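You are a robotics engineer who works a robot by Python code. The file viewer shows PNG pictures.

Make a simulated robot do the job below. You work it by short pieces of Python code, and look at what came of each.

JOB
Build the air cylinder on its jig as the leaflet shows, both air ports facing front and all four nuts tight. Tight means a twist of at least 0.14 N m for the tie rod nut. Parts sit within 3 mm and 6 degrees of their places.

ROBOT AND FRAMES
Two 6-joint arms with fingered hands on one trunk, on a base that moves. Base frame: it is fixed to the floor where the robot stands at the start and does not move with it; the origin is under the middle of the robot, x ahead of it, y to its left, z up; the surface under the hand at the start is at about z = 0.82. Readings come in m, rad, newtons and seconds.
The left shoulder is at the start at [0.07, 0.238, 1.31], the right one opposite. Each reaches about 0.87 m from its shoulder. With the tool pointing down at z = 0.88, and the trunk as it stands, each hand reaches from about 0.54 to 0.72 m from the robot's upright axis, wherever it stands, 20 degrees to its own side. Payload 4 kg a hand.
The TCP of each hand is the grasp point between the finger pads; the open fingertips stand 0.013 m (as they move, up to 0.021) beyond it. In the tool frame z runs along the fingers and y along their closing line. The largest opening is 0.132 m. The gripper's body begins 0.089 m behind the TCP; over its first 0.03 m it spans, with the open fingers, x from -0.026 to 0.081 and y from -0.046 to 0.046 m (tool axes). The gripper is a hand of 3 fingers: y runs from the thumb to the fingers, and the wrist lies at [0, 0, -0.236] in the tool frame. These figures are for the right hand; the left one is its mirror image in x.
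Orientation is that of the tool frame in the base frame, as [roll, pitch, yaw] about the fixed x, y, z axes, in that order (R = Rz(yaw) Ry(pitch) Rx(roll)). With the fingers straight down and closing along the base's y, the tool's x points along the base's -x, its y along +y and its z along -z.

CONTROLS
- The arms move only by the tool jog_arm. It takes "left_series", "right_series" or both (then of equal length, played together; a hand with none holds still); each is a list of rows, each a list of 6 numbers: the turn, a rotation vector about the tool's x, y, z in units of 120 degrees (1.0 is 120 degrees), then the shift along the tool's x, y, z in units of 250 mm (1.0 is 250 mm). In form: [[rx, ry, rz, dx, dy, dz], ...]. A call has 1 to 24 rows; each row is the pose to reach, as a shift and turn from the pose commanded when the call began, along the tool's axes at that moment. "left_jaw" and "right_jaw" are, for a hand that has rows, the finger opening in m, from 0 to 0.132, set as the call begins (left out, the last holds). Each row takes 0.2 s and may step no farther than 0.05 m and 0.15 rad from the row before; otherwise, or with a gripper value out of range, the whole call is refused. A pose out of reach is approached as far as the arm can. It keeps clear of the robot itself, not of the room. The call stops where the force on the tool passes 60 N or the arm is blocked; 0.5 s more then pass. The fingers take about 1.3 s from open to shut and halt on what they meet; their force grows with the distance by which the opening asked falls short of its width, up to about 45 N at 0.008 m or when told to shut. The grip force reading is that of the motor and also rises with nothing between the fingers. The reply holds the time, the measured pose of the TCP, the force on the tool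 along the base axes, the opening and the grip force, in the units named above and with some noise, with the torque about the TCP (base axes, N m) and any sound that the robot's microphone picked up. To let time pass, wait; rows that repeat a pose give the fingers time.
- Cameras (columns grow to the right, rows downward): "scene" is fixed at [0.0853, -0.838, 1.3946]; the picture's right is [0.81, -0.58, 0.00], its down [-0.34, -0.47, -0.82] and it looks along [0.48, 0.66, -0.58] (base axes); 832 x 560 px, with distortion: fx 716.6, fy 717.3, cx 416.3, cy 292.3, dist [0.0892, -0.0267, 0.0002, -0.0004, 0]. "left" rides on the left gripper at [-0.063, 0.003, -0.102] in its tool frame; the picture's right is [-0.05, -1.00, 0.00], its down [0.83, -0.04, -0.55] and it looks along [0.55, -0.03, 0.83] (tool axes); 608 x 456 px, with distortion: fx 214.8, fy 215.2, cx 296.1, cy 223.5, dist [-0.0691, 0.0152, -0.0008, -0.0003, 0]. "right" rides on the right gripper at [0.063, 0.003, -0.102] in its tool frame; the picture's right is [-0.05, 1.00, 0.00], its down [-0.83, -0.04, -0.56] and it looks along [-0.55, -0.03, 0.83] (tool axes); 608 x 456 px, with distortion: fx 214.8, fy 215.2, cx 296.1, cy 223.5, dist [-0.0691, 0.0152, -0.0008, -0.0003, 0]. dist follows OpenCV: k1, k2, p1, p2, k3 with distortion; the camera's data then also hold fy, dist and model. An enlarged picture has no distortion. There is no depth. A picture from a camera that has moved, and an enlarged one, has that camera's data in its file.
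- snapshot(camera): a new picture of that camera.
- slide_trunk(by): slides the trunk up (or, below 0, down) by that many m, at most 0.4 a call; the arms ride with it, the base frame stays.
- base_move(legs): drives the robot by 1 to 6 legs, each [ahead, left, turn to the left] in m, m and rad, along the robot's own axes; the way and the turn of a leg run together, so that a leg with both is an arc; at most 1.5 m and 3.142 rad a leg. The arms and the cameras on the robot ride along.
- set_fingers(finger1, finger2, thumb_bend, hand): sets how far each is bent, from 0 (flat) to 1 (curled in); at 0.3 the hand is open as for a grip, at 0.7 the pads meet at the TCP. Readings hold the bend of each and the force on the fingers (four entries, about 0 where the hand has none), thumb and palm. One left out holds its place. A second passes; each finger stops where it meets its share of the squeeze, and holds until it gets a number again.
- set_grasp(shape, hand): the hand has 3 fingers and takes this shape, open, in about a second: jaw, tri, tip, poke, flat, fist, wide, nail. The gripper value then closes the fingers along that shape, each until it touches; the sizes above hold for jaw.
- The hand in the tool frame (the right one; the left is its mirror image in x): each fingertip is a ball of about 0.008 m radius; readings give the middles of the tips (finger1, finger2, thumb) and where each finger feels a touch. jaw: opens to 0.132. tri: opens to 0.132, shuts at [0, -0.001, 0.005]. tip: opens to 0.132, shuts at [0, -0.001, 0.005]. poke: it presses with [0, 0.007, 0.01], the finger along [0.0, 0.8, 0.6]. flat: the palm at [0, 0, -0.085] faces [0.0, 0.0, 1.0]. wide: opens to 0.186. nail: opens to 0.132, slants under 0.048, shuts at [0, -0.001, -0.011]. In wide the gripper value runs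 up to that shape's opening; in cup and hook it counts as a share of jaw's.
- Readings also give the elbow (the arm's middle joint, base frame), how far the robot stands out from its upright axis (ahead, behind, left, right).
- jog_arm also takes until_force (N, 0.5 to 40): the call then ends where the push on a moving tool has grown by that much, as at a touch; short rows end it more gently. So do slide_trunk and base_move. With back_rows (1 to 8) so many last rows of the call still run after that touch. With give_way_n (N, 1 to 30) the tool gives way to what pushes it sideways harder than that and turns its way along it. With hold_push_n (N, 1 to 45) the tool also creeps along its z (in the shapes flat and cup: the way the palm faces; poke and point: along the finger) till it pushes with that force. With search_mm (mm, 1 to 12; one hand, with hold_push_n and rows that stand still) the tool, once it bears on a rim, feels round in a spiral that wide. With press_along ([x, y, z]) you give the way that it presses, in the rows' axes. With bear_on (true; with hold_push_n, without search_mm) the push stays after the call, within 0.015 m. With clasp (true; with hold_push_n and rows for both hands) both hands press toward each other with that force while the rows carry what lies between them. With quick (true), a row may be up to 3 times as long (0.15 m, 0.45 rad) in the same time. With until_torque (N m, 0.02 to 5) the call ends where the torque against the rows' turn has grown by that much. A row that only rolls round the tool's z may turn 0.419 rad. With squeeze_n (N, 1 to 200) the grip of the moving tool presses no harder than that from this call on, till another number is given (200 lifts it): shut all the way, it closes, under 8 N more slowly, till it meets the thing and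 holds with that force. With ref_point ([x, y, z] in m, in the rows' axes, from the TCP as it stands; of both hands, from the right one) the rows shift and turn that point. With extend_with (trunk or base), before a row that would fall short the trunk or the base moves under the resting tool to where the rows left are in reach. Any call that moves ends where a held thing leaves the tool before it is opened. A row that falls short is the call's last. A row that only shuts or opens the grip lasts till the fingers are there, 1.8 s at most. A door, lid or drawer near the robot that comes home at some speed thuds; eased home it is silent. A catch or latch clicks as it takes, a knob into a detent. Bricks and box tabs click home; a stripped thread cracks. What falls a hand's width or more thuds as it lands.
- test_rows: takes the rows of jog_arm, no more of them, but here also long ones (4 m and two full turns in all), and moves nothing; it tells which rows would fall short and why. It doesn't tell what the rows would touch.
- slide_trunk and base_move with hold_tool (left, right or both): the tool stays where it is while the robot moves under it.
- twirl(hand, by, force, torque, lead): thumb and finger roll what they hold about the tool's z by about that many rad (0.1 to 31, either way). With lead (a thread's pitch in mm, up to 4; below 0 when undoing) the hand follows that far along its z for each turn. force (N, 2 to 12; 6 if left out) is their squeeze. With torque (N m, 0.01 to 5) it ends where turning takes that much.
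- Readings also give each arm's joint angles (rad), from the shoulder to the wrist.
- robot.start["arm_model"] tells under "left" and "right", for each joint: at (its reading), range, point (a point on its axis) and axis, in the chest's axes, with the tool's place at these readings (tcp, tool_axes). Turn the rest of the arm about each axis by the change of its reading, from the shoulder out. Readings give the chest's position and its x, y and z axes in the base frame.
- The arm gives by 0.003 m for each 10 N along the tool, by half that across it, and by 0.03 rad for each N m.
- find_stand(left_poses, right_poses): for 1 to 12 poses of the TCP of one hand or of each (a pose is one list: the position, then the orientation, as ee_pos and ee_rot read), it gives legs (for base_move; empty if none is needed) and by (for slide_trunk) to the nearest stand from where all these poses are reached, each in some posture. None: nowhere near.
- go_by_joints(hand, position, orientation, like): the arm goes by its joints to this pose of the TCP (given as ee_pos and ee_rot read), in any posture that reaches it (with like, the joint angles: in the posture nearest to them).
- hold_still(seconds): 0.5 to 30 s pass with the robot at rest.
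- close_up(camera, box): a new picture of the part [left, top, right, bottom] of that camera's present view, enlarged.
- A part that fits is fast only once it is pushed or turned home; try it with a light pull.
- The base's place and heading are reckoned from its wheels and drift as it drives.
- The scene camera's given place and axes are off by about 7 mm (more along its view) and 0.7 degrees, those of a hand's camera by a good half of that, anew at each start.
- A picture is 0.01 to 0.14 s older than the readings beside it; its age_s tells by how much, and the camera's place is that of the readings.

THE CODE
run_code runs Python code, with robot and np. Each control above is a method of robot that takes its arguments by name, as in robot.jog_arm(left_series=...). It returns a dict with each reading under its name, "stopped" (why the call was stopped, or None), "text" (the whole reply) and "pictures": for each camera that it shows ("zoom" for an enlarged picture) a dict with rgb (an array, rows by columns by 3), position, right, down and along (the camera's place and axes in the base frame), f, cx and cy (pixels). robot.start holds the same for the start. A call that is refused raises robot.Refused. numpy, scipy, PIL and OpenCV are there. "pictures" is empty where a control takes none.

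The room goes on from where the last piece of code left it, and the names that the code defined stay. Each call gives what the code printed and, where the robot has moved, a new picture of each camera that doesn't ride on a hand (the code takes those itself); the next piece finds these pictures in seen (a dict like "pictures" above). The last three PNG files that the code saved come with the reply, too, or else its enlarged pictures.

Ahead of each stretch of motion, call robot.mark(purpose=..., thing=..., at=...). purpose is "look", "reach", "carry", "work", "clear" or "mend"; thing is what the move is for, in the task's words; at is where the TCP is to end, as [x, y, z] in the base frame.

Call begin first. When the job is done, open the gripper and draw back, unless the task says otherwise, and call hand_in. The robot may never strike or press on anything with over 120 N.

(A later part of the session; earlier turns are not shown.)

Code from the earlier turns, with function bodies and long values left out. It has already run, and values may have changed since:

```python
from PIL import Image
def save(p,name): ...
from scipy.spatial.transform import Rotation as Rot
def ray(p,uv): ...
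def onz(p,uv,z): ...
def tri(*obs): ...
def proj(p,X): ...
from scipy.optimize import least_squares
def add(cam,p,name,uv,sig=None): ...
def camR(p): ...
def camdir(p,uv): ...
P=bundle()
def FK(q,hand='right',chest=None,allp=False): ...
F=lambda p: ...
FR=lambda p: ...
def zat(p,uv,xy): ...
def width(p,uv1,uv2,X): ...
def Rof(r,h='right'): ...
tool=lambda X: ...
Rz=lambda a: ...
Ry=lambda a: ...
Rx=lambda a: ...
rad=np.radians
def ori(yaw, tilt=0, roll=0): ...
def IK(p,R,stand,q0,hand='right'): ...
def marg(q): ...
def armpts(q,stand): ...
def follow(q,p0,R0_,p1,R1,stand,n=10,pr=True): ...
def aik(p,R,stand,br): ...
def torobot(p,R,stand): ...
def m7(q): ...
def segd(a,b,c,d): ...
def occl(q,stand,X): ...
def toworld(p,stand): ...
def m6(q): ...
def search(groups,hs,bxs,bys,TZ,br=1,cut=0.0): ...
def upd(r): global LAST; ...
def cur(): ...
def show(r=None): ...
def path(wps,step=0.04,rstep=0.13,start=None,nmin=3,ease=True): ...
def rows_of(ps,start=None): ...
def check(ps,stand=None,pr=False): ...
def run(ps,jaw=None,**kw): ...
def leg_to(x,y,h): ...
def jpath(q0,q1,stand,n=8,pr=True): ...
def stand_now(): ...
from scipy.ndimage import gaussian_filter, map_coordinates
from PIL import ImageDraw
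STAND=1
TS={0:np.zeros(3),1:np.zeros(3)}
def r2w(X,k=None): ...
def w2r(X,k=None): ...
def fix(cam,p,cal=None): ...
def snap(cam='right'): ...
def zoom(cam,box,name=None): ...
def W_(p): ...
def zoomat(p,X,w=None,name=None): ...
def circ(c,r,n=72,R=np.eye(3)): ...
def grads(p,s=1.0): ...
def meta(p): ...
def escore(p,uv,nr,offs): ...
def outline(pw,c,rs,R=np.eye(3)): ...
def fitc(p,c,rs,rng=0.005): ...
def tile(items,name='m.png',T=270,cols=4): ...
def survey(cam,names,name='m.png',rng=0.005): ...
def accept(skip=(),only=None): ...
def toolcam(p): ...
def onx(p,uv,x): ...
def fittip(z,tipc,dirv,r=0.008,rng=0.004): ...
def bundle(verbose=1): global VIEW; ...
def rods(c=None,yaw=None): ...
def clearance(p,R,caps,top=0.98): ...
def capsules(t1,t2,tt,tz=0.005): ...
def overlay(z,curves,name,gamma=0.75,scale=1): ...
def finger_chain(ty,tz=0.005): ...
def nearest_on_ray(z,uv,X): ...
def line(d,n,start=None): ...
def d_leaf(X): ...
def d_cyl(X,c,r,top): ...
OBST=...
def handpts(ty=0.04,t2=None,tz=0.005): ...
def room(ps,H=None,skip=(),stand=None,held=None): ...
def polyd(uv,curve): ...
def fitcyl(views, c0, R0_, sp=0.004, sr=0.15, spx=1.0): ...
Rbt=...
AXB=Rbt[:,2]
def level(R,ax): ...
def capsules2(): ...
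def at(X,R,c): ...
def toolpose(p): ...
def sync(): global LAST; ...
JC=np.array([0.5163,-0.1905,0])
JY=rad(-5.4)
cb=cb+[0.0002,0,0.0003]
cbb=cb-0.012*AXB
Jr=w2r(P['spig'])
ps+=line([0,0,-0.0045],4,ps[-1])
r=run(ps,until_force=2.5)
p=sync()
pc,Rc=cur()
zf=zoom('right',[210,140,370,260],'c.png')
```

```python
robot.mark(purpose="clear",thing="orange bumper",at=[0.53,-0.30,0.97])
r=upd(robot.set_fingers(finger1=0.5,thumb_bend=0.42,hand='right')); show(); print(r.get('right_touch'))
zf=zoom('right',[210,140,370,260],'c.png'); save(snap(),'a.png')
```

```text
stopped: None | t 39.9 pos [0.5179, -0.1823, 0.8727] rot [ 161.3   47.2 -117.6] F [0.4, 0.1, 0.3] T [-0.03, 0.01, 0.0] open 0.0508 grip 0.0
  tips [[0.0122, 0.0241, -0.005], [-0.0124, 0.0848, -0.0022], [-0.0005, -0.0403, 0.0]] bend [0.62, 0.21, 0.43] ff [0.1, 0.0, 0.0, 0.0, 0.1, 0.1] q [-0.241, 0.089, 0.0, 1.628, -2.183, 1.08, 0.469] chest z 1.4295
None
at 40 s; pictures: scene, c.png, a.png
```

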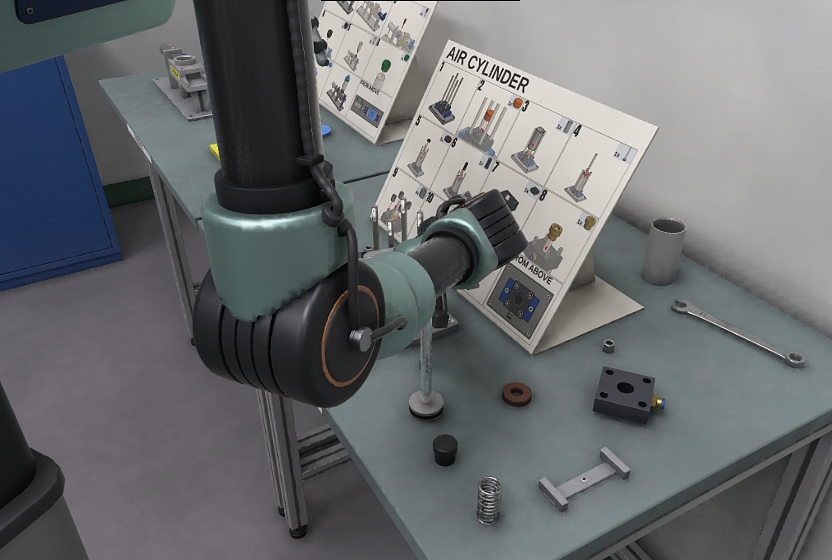

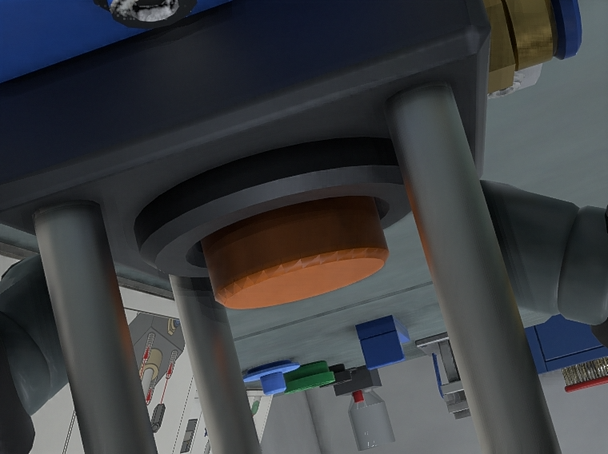

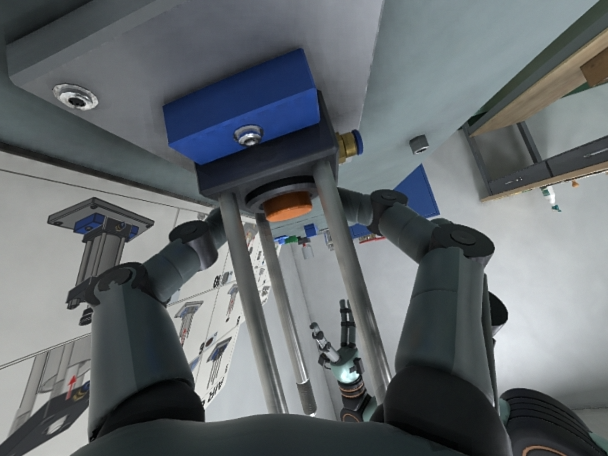

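```python
def caps3(kind,ty1,tyt):
    out=[]
    for x,sg,ty,rs in ((0.012,1,ty1,(.0115,.010,.0083)),(-0.012,1,ty1,(.0115,.010,.0083)),(0,-1,tyt,(.012,.011,.009))):
        c=[np.array([x,sg*p[0],p[1]]) for p in finger_chain(ty,0.005 if kind=='jaw' else -0.011)]; out+=[(c[i],c[i+1],rs[i]) for i in range(3)]
    return out
for kind,tz in (('jaw',0.005),('nail',-0.011)):
    for th in (0,20,30,40,50):
        R=ori(84.6,th); ty1=np.sqrt(0.0295**2-(0.012*np.cos(rad(th)))**2); m=(ty1+0.030)/2; off=m-ty1
        print(kind,th,clearance(np.r_[JC[:2],0.926]-R@[0,off,tz],R,caps3(kind,m,m)))
Bw=w2r(P['barrel']); print(Bw)
pc,Rc=cur()
wp=[(pc+[0,0,0.018],Rc),(pc+[0.002,-0.05,0.06],ori(86,48,10)),(np.array([.55,-.34,.985]),ori(76,45,0)),(np.array([.63,-.46,.97]),ori(60,45)),(np.array([.75,-.47,.945]),ori(50,45)),(np.array([.825,-.385,.93]),ori(50,45))]
ps=line([0,0,0.015],3)+path(wp[1:],step=0.035,start=(pc+[0,0,0.015],Rc)); print(len(ps),check(ps),room(ps[3:],handpts(0.053)))
g=[(np.r_[Bw[:2],0.888]-ori(50,45)@[0,0,.005],ori(50,45))]; print(check(g),room(g,handpts(0.045)))
```

```text
jaw 0 [12.8  5.4 -1.6 12.8  5.4 -1.6 20.2 14.   9.6 32. ]
jaw 20 [12.2  4.  -0.9 13.7  9.6 -0.9 12.4  9.9  9.5 28.2]
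jaw 30 [17.2  4.1  0.  11.  12.5  0.1 13.4  8.4  8.8 29. ]
jaw 40 [21.3  4.5  0.9 12.2 10.9  1.3 17.5  7.2  7.9 31.5]
jaw 50 [24.5  4.9  1.8 16.3  9.1  2.8 20.8  6.4  7.  35.6]
nail 0 [11.5 13.3 -1.6 11.5 13.3 -1.6 18.8 20.5  9.6 16. ]
nail 20 [10.  13.  -0.9 11.7 15.  -0.9  9.7 18.8  9.6 12.2]
nail 30 [15.5 13.2  0.1  8.8 16.4  0.1 11.  18.1  9.6 13. ]
nail 40 [22.  13.6  1.3 10.4 18.   1.3 15.9 17.5  9.6 15.5]
nail 50 [26.4 14.1  2.8 15.6 19.8  2.8 21.6 17.   9.6 19.6]
[ 0.8641 -0.3401  0.9046]
22 [0.5, 0.5, 0.5, 0.54, 0.63, 0.58, 0.51, 0.46, 0.45, 0.47, 0.39, 0.28, 0.28, 0.41, 0.58, 0.76, 0.91, 1.03, 0.97, 0.89, 0.84, 0.82] {'leaf': (0.042, 12), 'table': (0.057, 0), 'piston': (0.039, 1), 'jig': (0.002, 1), 'jigbase': (0.024, 0), 'barrel': (0.048, 18)}
[0.37] {'leaf': (0.041, 0), 'table': (0.05, 0), 'barrel': (0.013, 0)}
at 40 s; pictures: none, as the robot has not moved
```

```python
pc,Rc=cur(); RB=ori(50,55)
g=[(np.r_[Bw[:2],0.886]-RB@[0,0,.005],RB)]; print(check(g),room(g,handpts(0.045)))
s0=(pc+[0,0,0.015],Rc)
wp=[(pc+[0.004,-0.05,0.06],ori(86,48,10)),(np.array([.555,-.34,.985]),ori(76,47,0)),(np.array([.635,-.455,.965]),ori(60,50)),(np.array([.75,-.47,.935]),ori(50,55)),(g[0][0]-0.055*RB[:,2]+[0,0,-0.005],RB)]
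ps=path(wp,step=0.035,start=s0); print(len(ps),check(ps),room(ps[:5],handpts(0.074),skip=('jig','jigbase')),room(ps[5:],handpts(0.055)))
print([clearance(r2w(p),R,caps3('jaw',.074,.074)).min() for p,R in [s0]+ps[:5]])
```

```text
[0.24] {'table': (0.047, 0), 'barrel': (0.013, 0)}
19 [0.54, 0.63, 0.59, 0.52, 0.48, 0.47, 0.5, 0.42, 0.37, 0.4, 0.5, 0.65, 0.8, 0.93, 0.91, 0.81, 0.73, 0.67, 0.64] {'leaf': (0.037, 0), 'table': (0.053, 0), 'piston': (0.041, 1)} {'piston': (0.052, 0), 'leaf': (0.041, 7), 'barrel': (0.038, 13)}
[np.float64(2.1), np.float64(8.0), np.float64(19.4), np.float64(27.1), np.float64(34.2), np.float64(53.5)]
at 40 s; pictures: none, as the robot has not moved
```

```python
r=run(line([0,0,0.015],2),until_force=5)
r=upd(robot.set_grasp(shape='jaw',hand='right')); show()
robot.mark(purpose="reach",thing="barrel",at=g[0][0].tolist())
ps=path(wp,step=0.035)
r=run(ps[:4]); print(r['stopped'],r['right_force'])
if not r['stopped']:
    r=upd(robot.jog_arm(right_series=rows_of(ps[4:],ps[3]),right_jaw=0.08)); show()
p=survey('right',['barrel'],'b.png',0.004); save(p,'a.png')
```

```text
stopped: None | t 41.9 pos [0.518, -0.1819, 0.8877] rot [ 161.3   47.  -117.6] F [0.3, -0.4, -0.2] T [-0.01, 0.0, -0.01] open 0.1294 grip 0.1
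  tips [[0.0123, 0.0709, 0.0056], [-0.012, 0.0745, 0.0039], [0.0005, -0.073, 0.0051]] bend [0.32, 0.29, 0.31] ff [0.0, 0.0, 0.1, 0.0, 0.0, 0.0] q [-0.253, 0.094, 0.0, 1.689, -2.197, 1.107, 0.513] chest z 1.4295
None [0.2, -0.7, -0.5]
stopped: None | t 47.5 pos [0.8326, -0.3759, 0.9154] rot [-179.7   55.3 -129.3] F [0.1, -1.1, 0.2] T [-0.02, -0.02, -0.01] open 0.0792 grip 0.0
  tips [[0.012, 0.0473, 0.0052], [-0.012, 0.0477, 0.0055], [-0.0005, -0.0491, 0.0042]] bend [0.46, 0.46, 0.46] ff [0.0, 0.0, 0.0, 0.1, 0.1, 0.1] q [0.222, 0.524, 0.0, 0.988, -1.634, 0.726, 0.258] chest z 1.4305
at 47 s; pictures: scene, b.png, a.png
```

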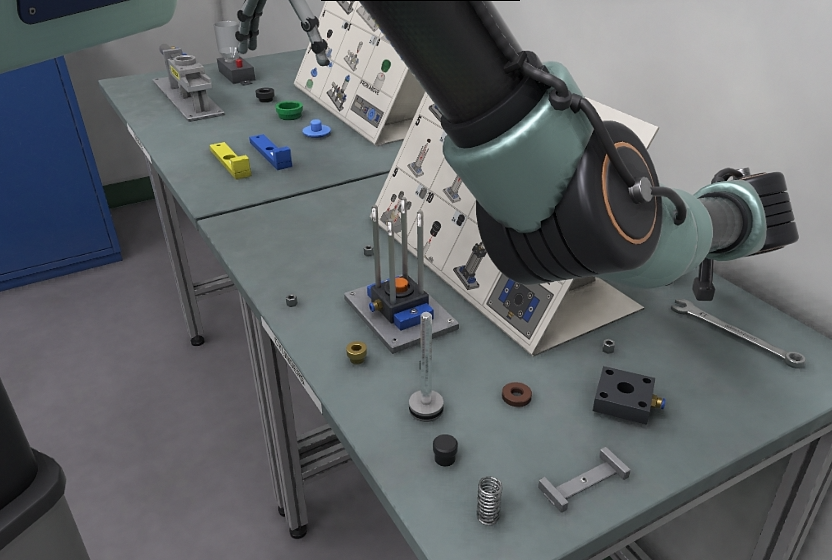

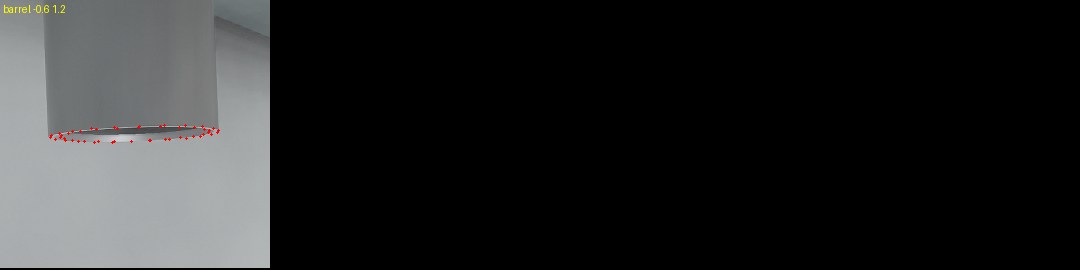

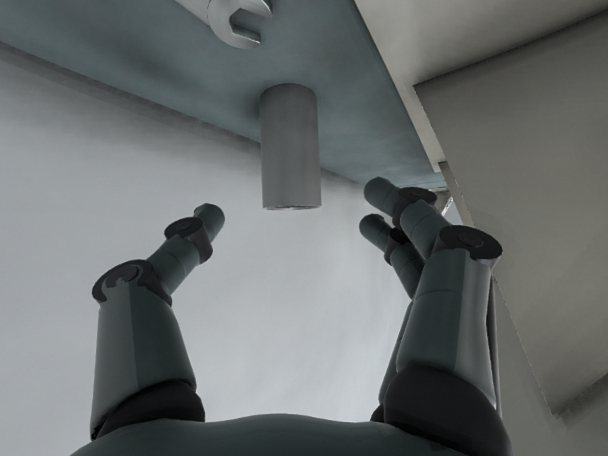

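```python
accept(); zz=zoom('scene',[350,255,450,335],'a.png')
Bw=w2r(P['barrel']); CB=np.array([0,0,0.005])
r=run(path([at([Bw[0],Bw[1],0.886],RB,CB)],step=0.02),until_force=5); show(); pc,Rc=cur(); print(pc+Rc@CB-Bw)
zf=zoom('right',[190,110,400,270],'c.png')
```

```text
stopped: None | t 50.0 pos [0.8624, -0.3437, 0.8892] rot [-179.9   54.8 -129.9] F [0.1, 0.1, -0.6] T [0.01, -0.02, -0.02] open 0.0792 grip 0.0
  tips [[0.012, 0.0473, 0.0052], [-0.012, 0.0477, 0.0055], [-0.0005, -0.0491, 0.0042]] bend [0.46, 0.46, 0.46] ff [0.0, 0.0, 0.0, 0.0, 0.0, 0.0] q [0.452, 0.421, 0.0, 0.634, -1.625, 0.719, 0.051] chest z 1.4305
[ 0.0009 -0.0005 -0.0183]
at 50 s; pictures: scene, a.png, c.png
```

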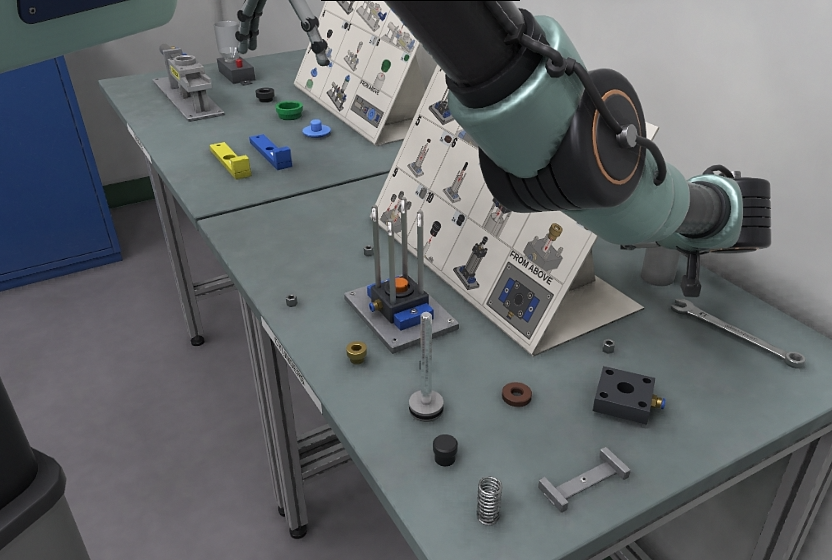

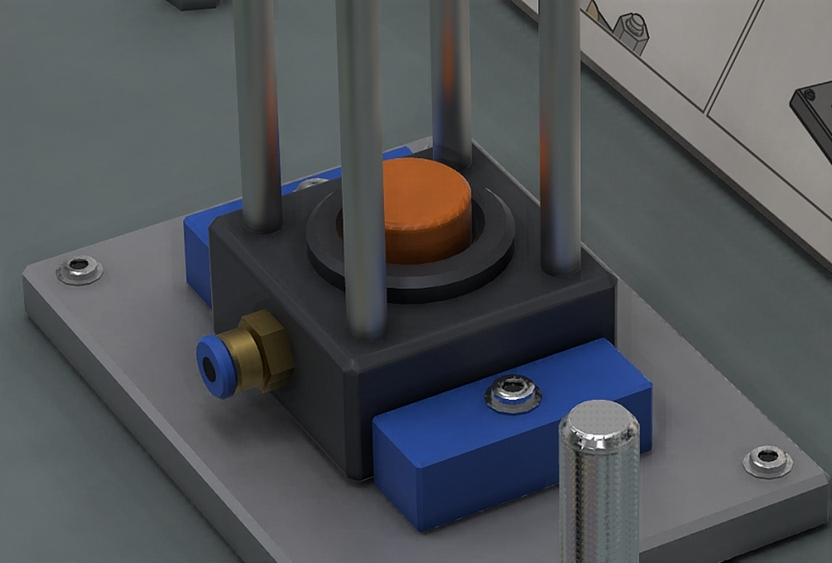

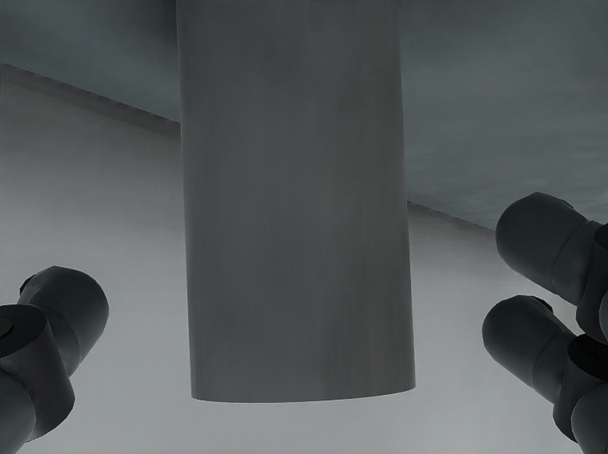

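```python
ps=line([0.0005,0.0008,0],1); r=run(ps*2,jaw=0.0,squeeze_n=15); show(); print(r.get('right_touch'))
if r['right_grasp_force']<8: r=upd(robot.hold_still(seconds=0.6)); show()
z0=zoom('right',[170,30,430,270],'a.png')
```

```text
stopped: None | t 52.3 pos [0.8622, -0.3435, 0.8887] rot [-179.9   54.7 -129.9] F [-0.3, 0.1, -0.2] T [0.0, 0.04, -0.03] open 0.0402 grip 14.9
  tips [[0.0125, 0.0284, 0.006], [-0.0122, 0.0268, 0.0052], [0.0006, -0.0287, 0.0045]] bend [0.58, 0.59, 0.57] ff [7.4, 6.9, 0.0, 0.0, 14.5, 0.0] q [0.456, 0.419, 0.0, 0.63, -1.627, 0.719, 0.051] chest z 1.4304
[[0.0108, 0.0221, 0.0052], [-0.0107, 0.0227, 0.0035], [0.0005, -0.0225, 0.0028]]
at 52 s; pictures: scene, a.png
```

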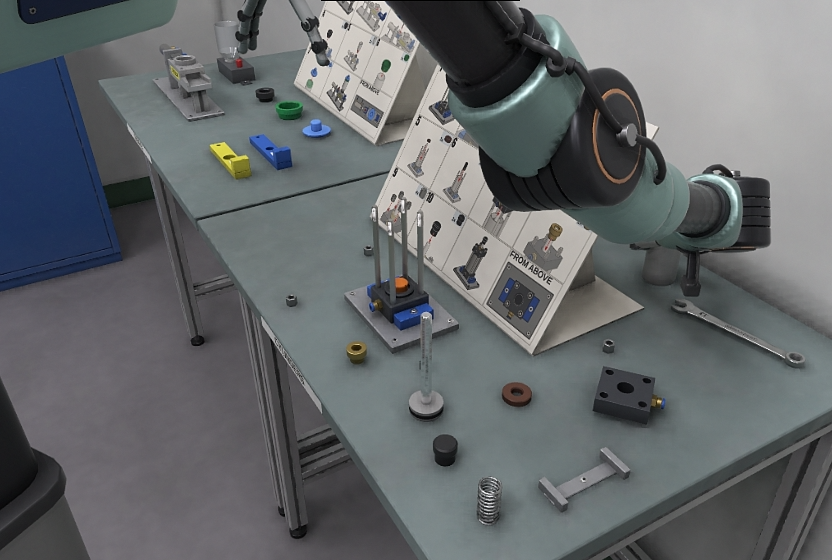

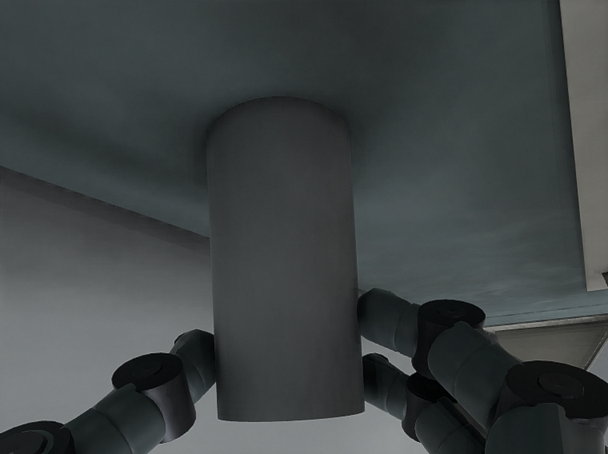

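```python
del OBST['barrel']
pc,Rc=cur(); AXc=Rc.T@[0,0,1.]
held=np.array([np.r_[CB+AXc*h,0.0235] for h in (-0.046,-0.02,0.0)])
RJ=ori(84.6-np.degrees(TS[1][2]),54.8); Jr=w2r(P['spig'])
wp=[at([.858,-.348,.92],Rc,CB),at([.775,-.455,.955],ori(50,54.8),CB),at([.655,-.45,1.0],ori(58,54.8),CB),at([.56,-.33,1.052],ori(74,54.8),CB),at([Jr[0],Jr[1],1.06],RJ,CB)]
ps=path(wp,step=0.035); print(len(ps),check(ps),room(ps,handpts(0.03),held=held))
print(check([at([Jr[0],Jr[1],z],RJ,CB) for z in (1.0,.96,.925)]),room([at([Jr[0],Jr[1],z],RJ,CB) for z in (1.0,.96,.925)],handpts(0.03)))
```

```text
20 [0.44, 0.63, 0.74, 0.84, 0.93, 0.99, 0.86, 0.69, 0.5, 0.2, -1.0, -1.0, -1.0, -1.0, 0.33, 0.3, 0.27, 0.27, 0.28, 0.29] {'leaf': (0.043, 7), 'table': (0.015, 0), 'jig': (0.009, 17)}
[0.45, 0.58, 0.59] {'jig': (-0.013, 2), 'piston': (0.052, 2), 'jigbase': (0.053, 2)}
at 52 s; pictures: none, as the robot has not moved
```

```python
stH=stand_now()[:3]+(1.488,); s0=(pc+[0,0,0.058],Rc)
wp=[at([.775,-.455,.955],ori(52,54.8),CB),at([.665,-.45,.975],ori(66,54.8),CB),at([.565,-.32,1.035],ori(84,54.8),CB),at([.53,-.25,1.062],RJ,CB),at([Jr[0],Jr[1],1.06],RJ,CB)]
ps=path(wp,step=0.035,start=s0); print(len(ps),check(ps,stH),room(ps,handpts(0.03),held=held,stand=stH))
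print([aik(*x,stH,1)[1].round(2) for x in ps])
print(check([at([Jr[0],Jr[1],z],RJ,CB) for z in (1.0,.96,.925)],stH))
```

```text
19 [0.31, 0.41, 0.51, 0.62, 0.75, 0.85, 0.93, 0.82, 0.75, 0.69, 0.67, 0.67, 0.69, 0.63, 0.53, 0.47, 0.44, 0.44, 0.45] {'leaf': (0.036, 10), 'table': (0.055, 0), 'head': (0.059, 7), 'jig': (0.01, 18)}
[np.float64(0.45), np.float64(0.52), np.float64(0.58), np.float64(0.63), np.float64(0.68), np.float64(0.72), np.float64(0.77), np.float64(0.82), np.float64(0.86), np.float64(0.89), np.float64(0.89), np.float64(0.87), np.float64(0.82), np.float64(0.77), np.float64(0.7), np.float64(0.59), np.float64(0.43), np.float64(0.31), np.float64(0.26)]
[0.6, 0.57, 0.55]
at 52 s; pictures: none, as the robot has not moved
```

```python
robot.mark(purpose="carry",thing="barrel",at=[0.516,-0.195,0.929])
r=upd(robot.slide_trunk(by=0.058)); show()
if r['right_grasp_force']>8:
    r=run(path(wp,step=0.035)); show(); pc,Rc=cur(); print(pc+Rc@CB-Jr)
p=snap(); save(p,'a.png'); z0=zoom('right',[170,30,430,270],'b.png'); z1=zoom('right',[215,30,375,150],'c.png')
```

```text
stopped: None | t 53.6 pos [0.8627, -0.3428, 0.9458] rot [-179.9   54.7 -130. ] F [0.1, -0.4, -1.1] T [0.04, -0.03, 0.02] open 0.0402 grip 15.1
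  tips [[0.0125, 0.0284, 0.006], [-0.0122, 0.0268, 0.0052], [0.0006, -0.0287, 0.0045]] bend [0.58, 0.59, 0.57] ff [7.2, 6.8, 0.0, 0.0, 14.2, 0.0] q [0.456, 0.419, 0.0, 0.628, -1.625, 0.719, 0.047] chest z 1.4882
stopped: None | t 58.5 pos [0.5158, -0.1973, 1.0645] rot [179.9  54.8 -96. ] F [-0.5, -0.3, -0.8] T [0.01, 0.03, -0.04] open 0.0402 grip 15.0
  tips [[0.0115, 0.0262, 0.0054], [-0.0123, 0.0269, 0.005], [0.0006, -0.0287, 0.0045]] bend [0.59, 0.59, 0.58] ff [7.6, 6.3, 0.0, 0.1, 14.0, 0.0] q [-0.356, 0.262, 0.0, 2.079, -2.103, 1.133, 0.534] chest z 1.4886
[-0.0004  0.0017  0.1966]
at 58 s; pictures: scene, a.png, b.png, c.png
```

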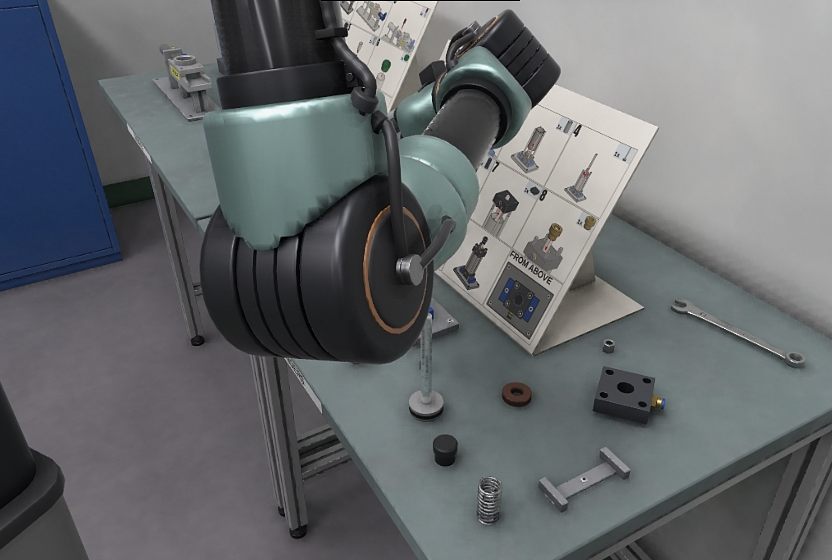

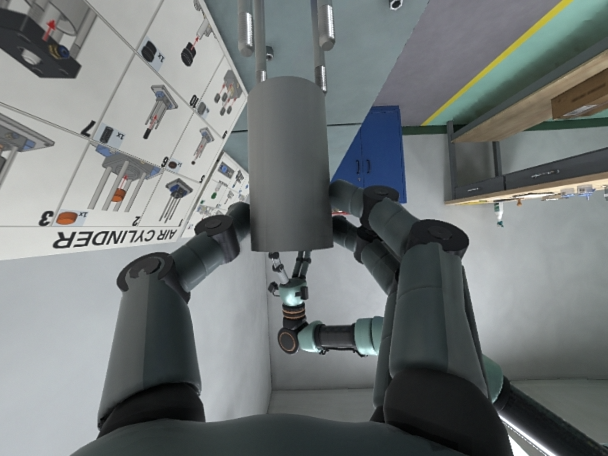

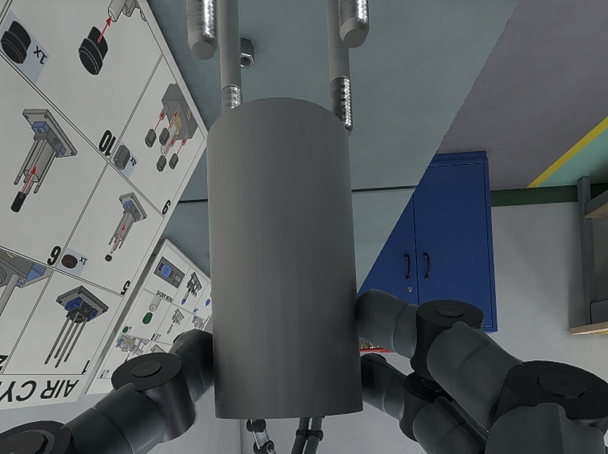

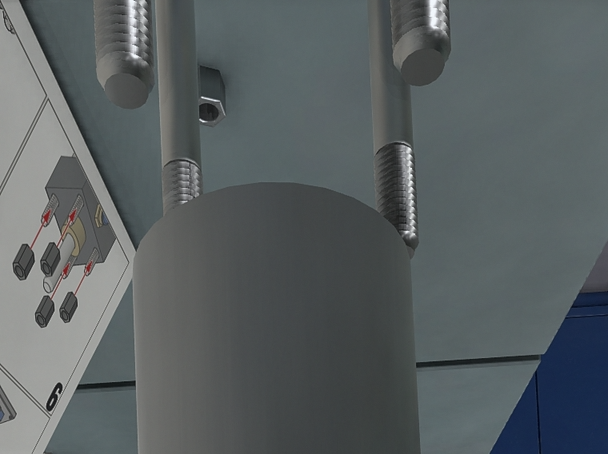

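```python
def samples(prims,c,R,campos):
    # returns points and tangents in the object's frame
    X=[];T=[]; v=R.T@(campos-c)
    for pr in prims:
        k=pr[0]
        if k=='side':
            _,r,z0,z1=pr[:4]; o=np.array(pr[4] if len(pr)>4 else (0,0),float); w=v[:2]-o; d=np.linalg.norm(w); a0=np.arctan2(w[1],w[0]); da=np.arccos(min(1,r/d))
            for s in (1,-1):
                for z in np.linspace(z0,z1,14): X.append([o[0]+r*np.cos(a0+s*da),o[1]+r*np.sin(a0+s*da),z]); T.append([0,0,1])
        elif k=='circ':
            _,r,z,wh=pr[:4]; o=np.array(pr[4] if len(pr)>4 else (0,0),float); w=v[:2]-o; a0=np.arctan2(w[1],w[0])
            A={'all':np.linspace(0,2*np.pi,36,endpoint=False),'near':np.linspace(-1.25,1.25,18),'far':np.pi+np.linspace(-1.4,1.4,18)}[wh]+a0
            for a in A: X.append([o[0]+r*np.cos(a),o[1]+r*np.sin(a),z]); T.append([-np.sin(a),np.cos(a),0])
        else:
            a,b=np.array(pr[1],float),np.array(pr[2],float)
            for s in np.linspace(.08,.92,12): X.append(a+(b-a)*s); T.append((b-a)/np.linalg.norm(b-a))
    return np.array(X),np.array(T,float)
def efit(views,c0,R0_,sp=0.003,sr=(0.05,0.05,1e-4),rngs=(0.002,0.001,0.0005,0.0004),name=None,cam=None,thr=0.04):
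    # views: list of (picture, prims); pictures are used with their calibrated world pose (or cam(picture))
    cam=cam or W_; x=np.zeros(6); sp=np.ones(3)*sp; sr=np.ones(3)*sr
    pose=lambda x:(c0+x[:3],R0_@Rot.from_rotvec(x[3:]).as_matrix())
    for rng in rngs:
        c,R=pose(x); data=[]
        for z,prims in views:
            pw=cam(z); X,T=samples(prims,c,R,pw['position']); Xw=c+X@R.T; uv=proj(pw,Xw); t=proj(pw,Xw+1e-4*T@R.T)-uv; t/=np.linalg.norm(t,axis=1,keepdims=True)+1e-12; n=np.stack([t[:,1],-t[:,0]],1)
            H,Wd=z['rgb'].shape[:2]; sc=z['f']/np.dot(c-pw['position'],pw['along']); m=max(2,rng*sc); s=np.arange(-m,m+.01,0.25)
            U=uv[:,None]+s[None,:,None]*n[:,None]; E=0;E2=0
            for gx,gy in grads(z):
                for dt in (-2,0,2):
                    V=U+dt*t[:,None]; co=[V[...,1],V[...,0]]; a=map_coordinates(gx,co,order=1); b=map_coordinates(gy,co,order=1)
                    E=E+(a*n[:,None,0]+b*n[:,None,1])**2/9
            E=np.sqrt(E); i=(E*np.exp(-0.5*(s/m)**2)).argmax(1); ok=(E[np.arange(len(i)),i]>thr)&(i>0)&(i<len(s)-1)&(uv[:,0]>3)&(uv[:,0]<Wd-4)&(uv[:,1]>3)&(uv[:,1]<H-4)
            data.append((pw,X[ok],n[ok],(uv+s[i,None]*n)[ok],max(0.7,0.00012*sc),sc))
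        def res(x):
            c,R=pose(x); return np.concatenate([((proj(pw,c+X@R.T)-U)*n).sum(1)/sg for pw,X,n,U,sg,sc in data if len(X)]+[x[:3]/sp*2,x[3:]/sr*2])
        s_=least_squares(res,x,x_scale=[.001]*3+[.01]*3,loss='cauchy',f_scale=1.0); x=s_.x
    c,R=pose(x); rr=np.abs(s_.fun[:-6])
    print('efit n',len(rr),'inl %.2f'%(rr<1.5).mean(),'d mm',np.round(x[:3]*1e3,2),'rot deg',np.round(np.degrees(x[3:]),2))
    if name:
        ims=[]
        for (z,prims),(pw,X,n,U,sg,sc) in zip(views,data):
            im=Image.fromarray(z['rgb']).point(lambda v:int(255*(v/255)**0.7)); d=ImageDraw.Draw(im)
            for a in proj(pw,c+samples(prims,c,R,pw['position'])[0]@R.T): d.ellipse([a[0]-1,a[1]-1,a[0]+1,a[1]+1],fill=(255,0,0))
            for a in U: d.point([a[0],a[1]],fill=(0,255,0))
            ims.append(im)
        M=Image.new('RGB',(sum(i.width for i in ims),max(i.height for i in ims))); x0=0
        for i in ims: M.paste(i,(x0,0)); x0+=i.width
        M.save(name)
    return c,R
RODS=[(a*.02045,b*.02045) for a,b in((-1,1),(-1,-1),(1,1),(1,-1))]
RJW=Rz(JY); JC=np.array([0.5162,-0.1908,0])
z1=zoom('right',[205,0,375,128]); z2=zoom('right',[205,150,375,278])
a,R=toolpose(p); a=r2w(a); R=Rz(TS[STAND][2])@R
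BAR=[('side',.0225,.002,.05),('circ',.0225,0,'near'),('circ',.0225,.0846,'near'),('side',.0225,.075,.084)]
cbw,Rbw=efit([(z1,BAR),(z2,BAR)],a+R@CB-[0,0,.066],np.eye(3),name='a.png')
JG=[('circ',.0028,.9802,'all',RODS[1]),('circ',.0028,.9802,'all',RODS[3])]+[('side',.0038,.90,.957,o) for o in RODS]
cj,Rj=efit([(z1,JG)],JC,RJW,sp=0.0015,sr=1e-5,rngs=(0.0012,0.0007,0.0004),name='b.png')
print(cbw,Rbw[:,2],cbw-cj)
```

```text
efit n 85 inl 0.96 d mm [ 1.27 -0.55  1.11] rot deg [ 2.31 -0.48 -0.  ]
efit n 123 inl 0.85 d mm [-0.13 -0.76  0.81] rot deg [ 0. -0. -0.]
[ 0.5187 -0.1909  0.9968] [-0.0084 -0.0402  0.9992] [0.0026 0.0007 0.996 ]
at 58 s; pictures: a.png, b.png
```

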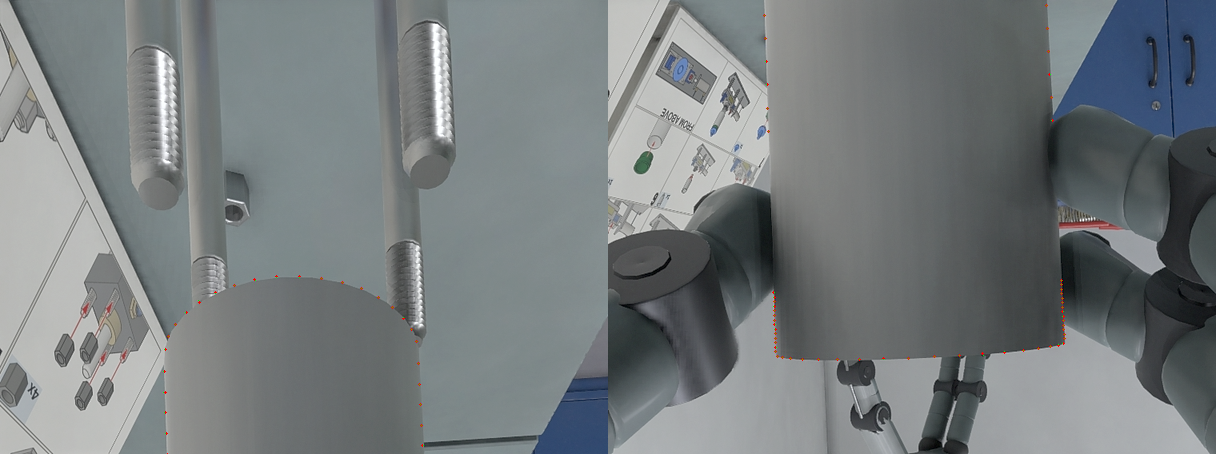

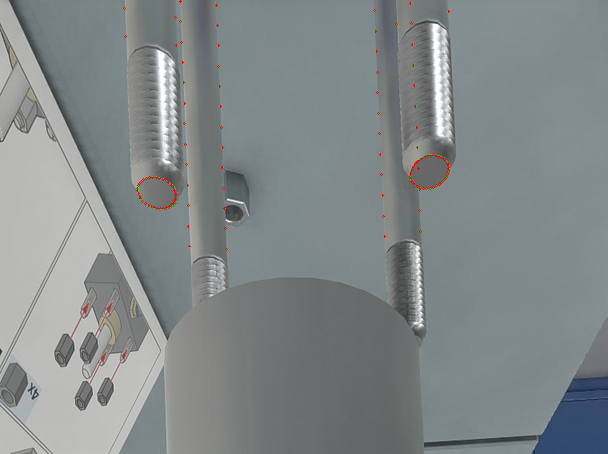

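```python
def move_held(cw,axw,target,axis_gain=1.0):
    # cw, axw: held point and axis as measured in the world; returns the tool pose (reported frame) that brings the point by (target-cw) and the axis upright
    pc,Rc=cur(); Z=Rz(-TS[STAND][2]); ax=Z@axw; k=np.cross(ax,[0,0,1.]); dR=Rot.from_rotvec(k*axis_gain).as_matrix()
    c=w2r(cw); d=Z@(np.array(target)-cw); return (c+d+dR@(pc-c),dR@Rc)
cH=R.T@(cbw-a); axH=R.T@Rbw[:,2]; print(cH,axH)
t=move_held(cbw,Rbw[:,2],np.r_[cj[:2],0.988],0.9)
ps=path([t],nmin=3,ease=False); ps+=path([(t[0]+[0,0,0.877-0.988],t[1])],step=0.012,start=ps[-1]); print(len(ps),check(ps))
r=run(ps,until_force=4); show(); print(r.get('right_touch'))
p=snap(); save(p,'c.png'); z1=zoom('right',[205,10,375,138]); z2=zoom('right',[205,150,375,278])
a,R=toolpose(p); a=r2w(a); R=Rz(TS[STAND][2])@R
def frame(ax):
    k=np.cross([0,0,1.],ax); return Rot.from_rotvec(k/np.linalg.norm(k)*np.arcsin(np.linalg.norm(k))).as_matrix()
cbw,Rbw=efit([(z1,BAR),(z2,BAR)],a+R@cH,frame(R@axH),sp=0.0015,sr=(.02,.02,1e-4),rngs=(0.001,0.0005),name='a.png')
JG=[('circ',.0195,.8635,'near'),('circ',.0195,.860,'near'),('circ',.018,.865,'near')]+[('side',.0038,.865,.93,o) for o in (RODS[1],RODS[3])]
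cj,Rj=efit([(z1,JG),(z2,[('side',.0038,.93,.957,o) for o in (RODS[1],RODS[3])])],JC,RJW,sp=0.0015,sr=1e-5,rngs=(0.0015,0.0007,0.0004),name='b.png')
print(cbw,Rbw[:,2],cbw-cj)
```

```text
[ 0.0534 -0.0013  0.0419] [-0.7948  0.0041 -0.6069]
15 [0.45, 0.45, 0.45, 0.47, 0.5, 0.53, 0.57, 0.58, 0.57, 0.56, 0.56, 0.55, 0.54, 0.54, 0.54]
stopped: None | t 64.0 pos [0.5141, -0.1965, 0.9446] rot [179.3  52.9 -96.4] F [0.3, 0.0, -0.8] T [-0.01, -0.03, 0.0] open 0.0402 grip 14.9
  tips [[0.0115, 0.0262, 0.0054], [-0.0123, 0.0269, 0.005], [-0.0001, -0.03, 0.0037]] bend [0.59, 0.59, 0.58] ff [6.8, 7.4, 0.0, 0.0, 14.3, 0.1] q [-0.311, 0.138, 0.0, 1.693, -2.084, 1.019, 0.195] chest z 1.4886
[[0.0109, 0.0214, 0.0062], [-0.0102, 0.0202, 0.0037], [0.0003, -0.0237, 0.004]]
efit n 75 inl 0.77 d mm [-0.64  0.9  -0.1 ] rot deg [1.05 0.06 0.  ]
efit n 132 inl 0.95 d mm [-1.   -0.3   1.15] rot deg [-0. -0. -0.]
[ 0.5129 -0.1905  0.8772] [ 0.0045 -0.0241  0.9997] [-0.0023  0.0006  0.8761]
at 64 s; pictures: scene, c.png, a.png, b.png
```

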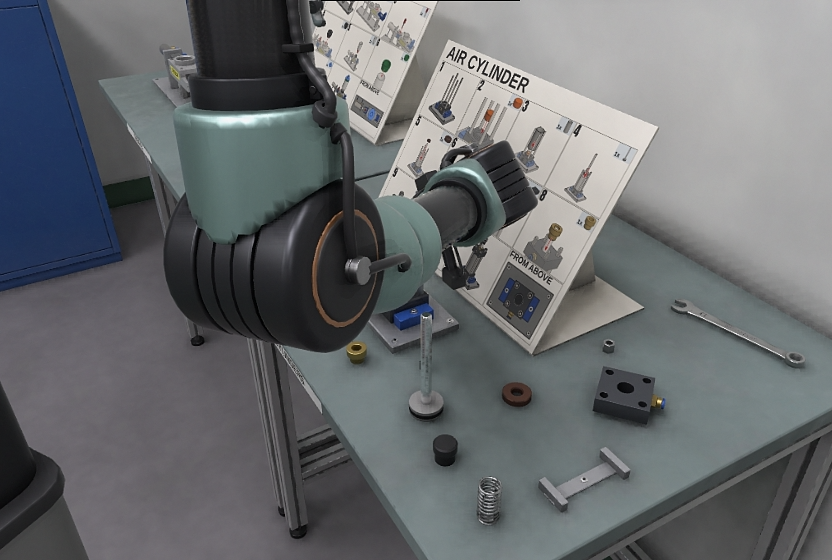

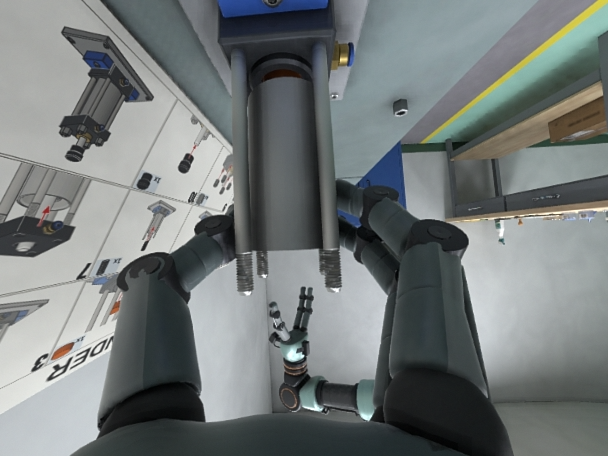

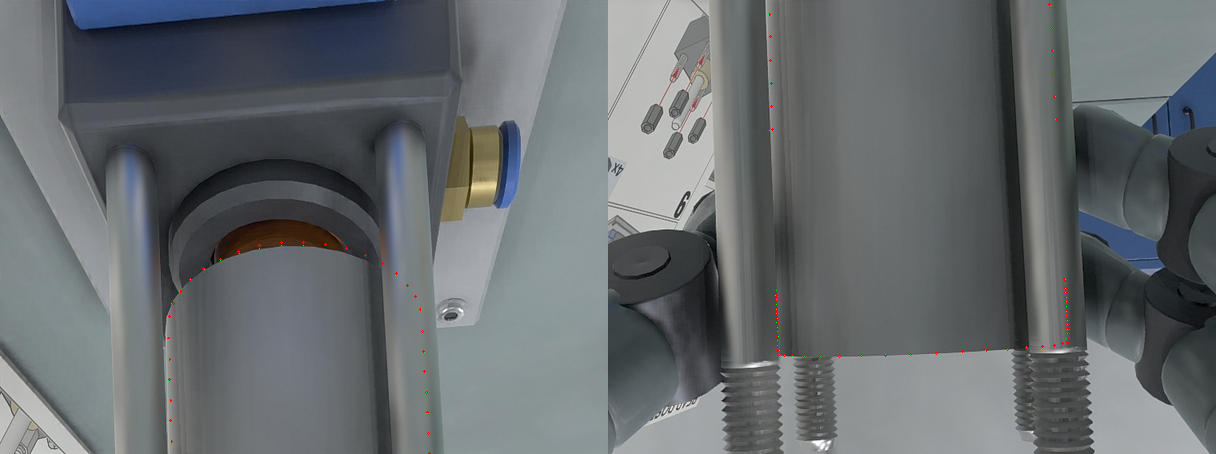

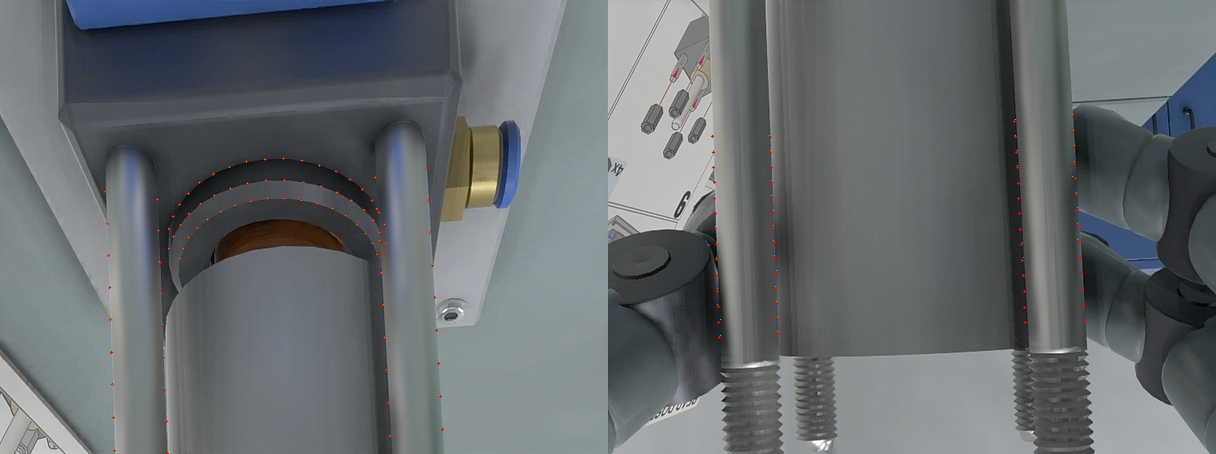

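```python
ps=line([0.002,0,-0.005],3); ps+=line([0,0,-0.014],8,ps[-1])
r=run(ps,until_force=5); show()
p=snap(); z1=zoom('right',[205,10,375,138],'a.png'); a,R=toolpose(p); a=r2w(a); R=Rz(TS[STAND][2])@R; pc,Rc=cur(); print(a+R@cH,r2w(pc+Rc@cH))
```

```text
stopped: stopped in row 11 (right hand): the force on the tool changed by as much as was asked; the commanded pose now lies on the row's line, as far along as the tool got | t 67.0 pos [0.5149, -0.197, 0.9291] rot [179.4  52.9 -96.4] F [-1.1, 0.1, 1.1] T [-0.01, 0.03, -0.02] open 0.0402 grip 15.4
  tips [[0.0115, 0.0262, 0.0054], [-0.0123, 0.0269, 0.005], [-0.0001, -0.028, 0.0034]] bend [0.59, 0.59, 0.58] ff [7.3, 7.5, 0.0, 0.0, 14.1, 0.0] q [-0.29, 0.133, 0.0, 1.625, -2.063, 0.998, 0.145] chest z 1.4886
[ 0.5162 -0.1909  0.8609] [ 0.5156 -0.1916  0.8612]
at 67 s; pictures: scene, a.png
```

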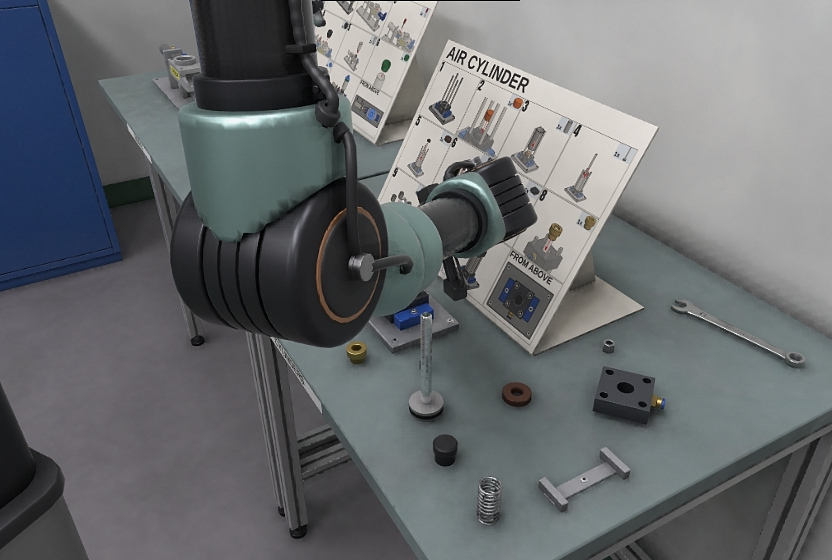

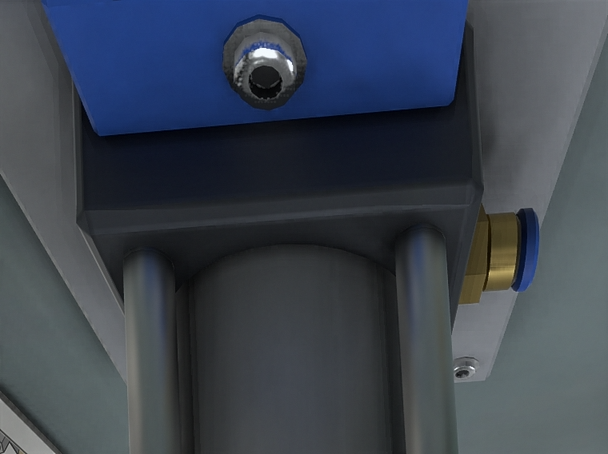

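```python
O=ori(20)
def evalg(g,s,TZ):
    v=[min(m6(aik(p,R,s+(tz,),1)) for p,R in g) for tz in TZ]; return round(float(max(v)),2),TZ[int(np.argmax(v))]
GG={'pist':[([.516,-.19,1.105],O),([.516,-.19,.985],O),([.435,-.36,.932],O),([.47,-.325,1.0],O),([.52,-.26,1.10],O)],
'ring':[([.533,-.404,.83],O),([.53,-.33,.95],O)],'spring':[([.399,-.511,.86],O),([.45,-.43,.93],O),([.51,-.28,1.04],O)],
'head':[([.622,-.482,.835],O),([.58,-.42,.90],O)],'nutC':[([.683,-.407,.83],O)],'nutA':[([.41,-.083,.825],O)],'nutB':[([.566,-.034,.825],O)],'bush':[([.419,-.238,.83],O)],'knob':[([.409,-.429,.835],O)],'nutD':[([.477,-.301,.825],O)],
'jig':[([.516,-.19,1.035],O),([.498,-.169,.97],O),([.538,-.172,.97],O),([.494,-.21,1.0],O)]}
TZ=[1.25,1.31,1.37,1.43,1.49]; T=[]
for h in range(30,85,5):
    for sx in np.arange(-0.02,0.24,0.03):
        for sy in np.arange(-0.48,-0.17,0.03):
            B=np.array([sx,sy,0])-Rz(rad(h))@[0.0675,-0.2365,0]; s=(B[0],B[1],rad(h))
            if evalg(GG['jig'],s,[1.49])[0]<0.08: continue
            T.append((h,round(sx,2),round(sy,2),{k:evalg(g,s,TZ if k not in('pist','jig') else [1.49]) for k,g in GG.items()}))
def best(keys,n=5):
    for t in sorted(T,key=lambda t:-min(t[3][k][0] for k in keys))[:n]: print(t[:3],{k:v for k,v in t[3].items()})
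print(len(T)); best(list(GG),3); print(); best(['pist','ring','spring','head','bush','nutC','nutD','jig'],4); print(); best(['head','bush','nutC','nutD','nutA','nutB','knob','jig'],4)
```

```text
392
(45, np.float64(0.1), np.float64(-0.3)) {'pist': (-0.03, 1.49), 'ring': (0.34, 1.49), 'spring': (0.01, 1.49), 'head': (0.01, 1.37), 'nutC': (0.27, 1.25), 'nutA': (-0.02, 1.25), 'nutB': (-0.03, 1.25), 'bush': (0.39, 1.37), 'knob': (0.48, 1.49), 'nutD': (0.47, 1.43), 'jig': (0.25, 1.49)}
(60, np.float64(0.13), np.float64(-0.42)) {'pist': (0.12, 1.49), 'ring': (0.38, 1.49), 'spring': (0.03, 1.49), 'head': (0.14, 1.43), 'nutC': (0.27, 1.31), 'nutA': (-0.04, 1.25), 'nutB': (-0.06, 1.25), 'bush': (0.35, 1.31), 'knob': (0.48, 1.49), 'nutD': (0.48, 1.37), 'jig': (0.2, 1.49)}
(65, np.float64(0.16), np.float64(-0.45)) {'pist': (0.13, 1.49), 'ring': (0.36, 1.49), 'spring': (0.05, 1.49), 'head': (0.21, 1.49), 'nutC': (0.34, 1.37), 'nutA': (-0.06, 1.25), 'nutB': (-0.05, 1.25), 'bush': (0.32, 1.31), 'knob': (0.39, 1.49), 'nutD': (0.5, 1.37), 'jig': (0.2, 1.49)}

(65, np.float64(0.13), np.float64(-0.48)) {'pist': (0.12, 1.49), 'ring': (0.46, 1.49), 'spring': (0.18, 1.49), 'head': (0.2, 1.43), 'nutC': (0.3, 1.31), 'nutA': (-0.07, 1.25), 'nutB': (-1.0, 1.25), 'bush': (0.29, 1.31), 'knob': (0.42, 1.49), 'nutD': (0.45, 1.37), 'jig': (0.14, 1.49)}
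(70, np.float64(0.19), np.float64(-0.48)) {'pist': (0.13, 1.49), 'ring': (0.36, 1.49), 'spring': (0.12, 1.49), 'head': (0.3, 1.49), 'nutC': (0.31, 1.43), 'nutA': (-0.07, 1.25), 'nutB': (-0.04, 1.25), 'bush': (0.28, 1.31), 'knob': (0.31, 1.49), 'nutD': (0.44, 1.37), 'jig': (0.19, 1.49)}
(45, np.float64(0.1), np.float64(-0.33)) {'pist': (0.09, 1.49), 'ring': (0.39, 1.49), 'spring': (0.11, 1.49), 'head': (0.09, 1.37), 'nutC': (0.32, 1.25), 'nutA': (-0.1, 1.25), 'nutB': (-0.1, 1.25), 'bush': (0.39, 1.31), 'knob': (0.52, 1.49), 'nutD': (0.5, 1.37), 'jig': (0.16, 1.49)}
(60, np.float64(0.13), np.float64(-0.45)) {'pist': (0.09, 1.49), 'ring': (0.47, 1.49), 'spring': (0.18, 1.49), 'head': (0.22, 1.43), 'nutC': (0.33, 1.31), 'nutA': (-0.12, 1.25), 'nutB': (-0.13, 1.25), 'bush': (0.27, 1.31), 'knob': (0.42, 1.49), 'nutD': (0.44, 1.37), 'jig': (0.12, 1.49)}

(75, np.float64(0.16), np.float64(-0.42)) {'pist': (-1.0, 1.49), 'ring': (-0.05, 1.49), 'spring': (-1.0, 1.25), 'head': (0.15, 1.49), 'nutC': (0.16, 1.37), 'nutA': (0.19, 1.31), 'nutB': (0.19, 1.25), 'bush': (0.36, 1.43), 'knob': (0.32, 1.49), 'nutD': (0.49, 1.49), 'jig': (0.25, 1.49)}
(80, np.float64(0.16), np.float64(-0.45)) {'pist': (-1.0, 1.49), 'ring': (-0.05, 1.49), 'spring': (-1.0, 1.25), 'head': (0.15, 1.49), 'nutC': (0.15, 1.37), 'nutA': (0.22, 1.31), 'nutB': (0.17, 1.25), 'bush': (0.39, 1.43), 'knob': (0.35, 1.49), 'nutD': (0.51, 1.49), 'jig': (0.24, 1.49)}
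(70, np.float64(0.16), np.float64(-0.39)) {'pist': (-1.0, 1.49), 'ring': (-0.05, 1.49), 'spring': (-1.0, 1.25), 'head': (0.11, 1.49), 'nutC': (0.18, 1.37), 'nutA': (0.16, 1.31), 'nutB': (0.2, 1.25), 'bush': (0.34, 1.43), 'knob': (0.3, 1.49), 'nutD': (0.47, 1.49), 'jig': (0.25, 1.49)}
(75, np.float64(0.19), np.float64(-0.42)) {'pist': (-1.0, 1.49), 'ring': (-0.11, 1.49), 'spring': (-1.0, 1.25), 'head': (0.11, 1.49), 'nutC': (0.32, 1.43), 'nutA': (0.13, 1.31), 'nutB': (0.21, 1.25), 'bush': (0.29, 1.43), 'knob': (0.3, 1.49), 'nutD': (0.43, 1.43), 'jig': (0.25, 1.49)}
at 67 s; pictures: none, as the robot has not moved
```

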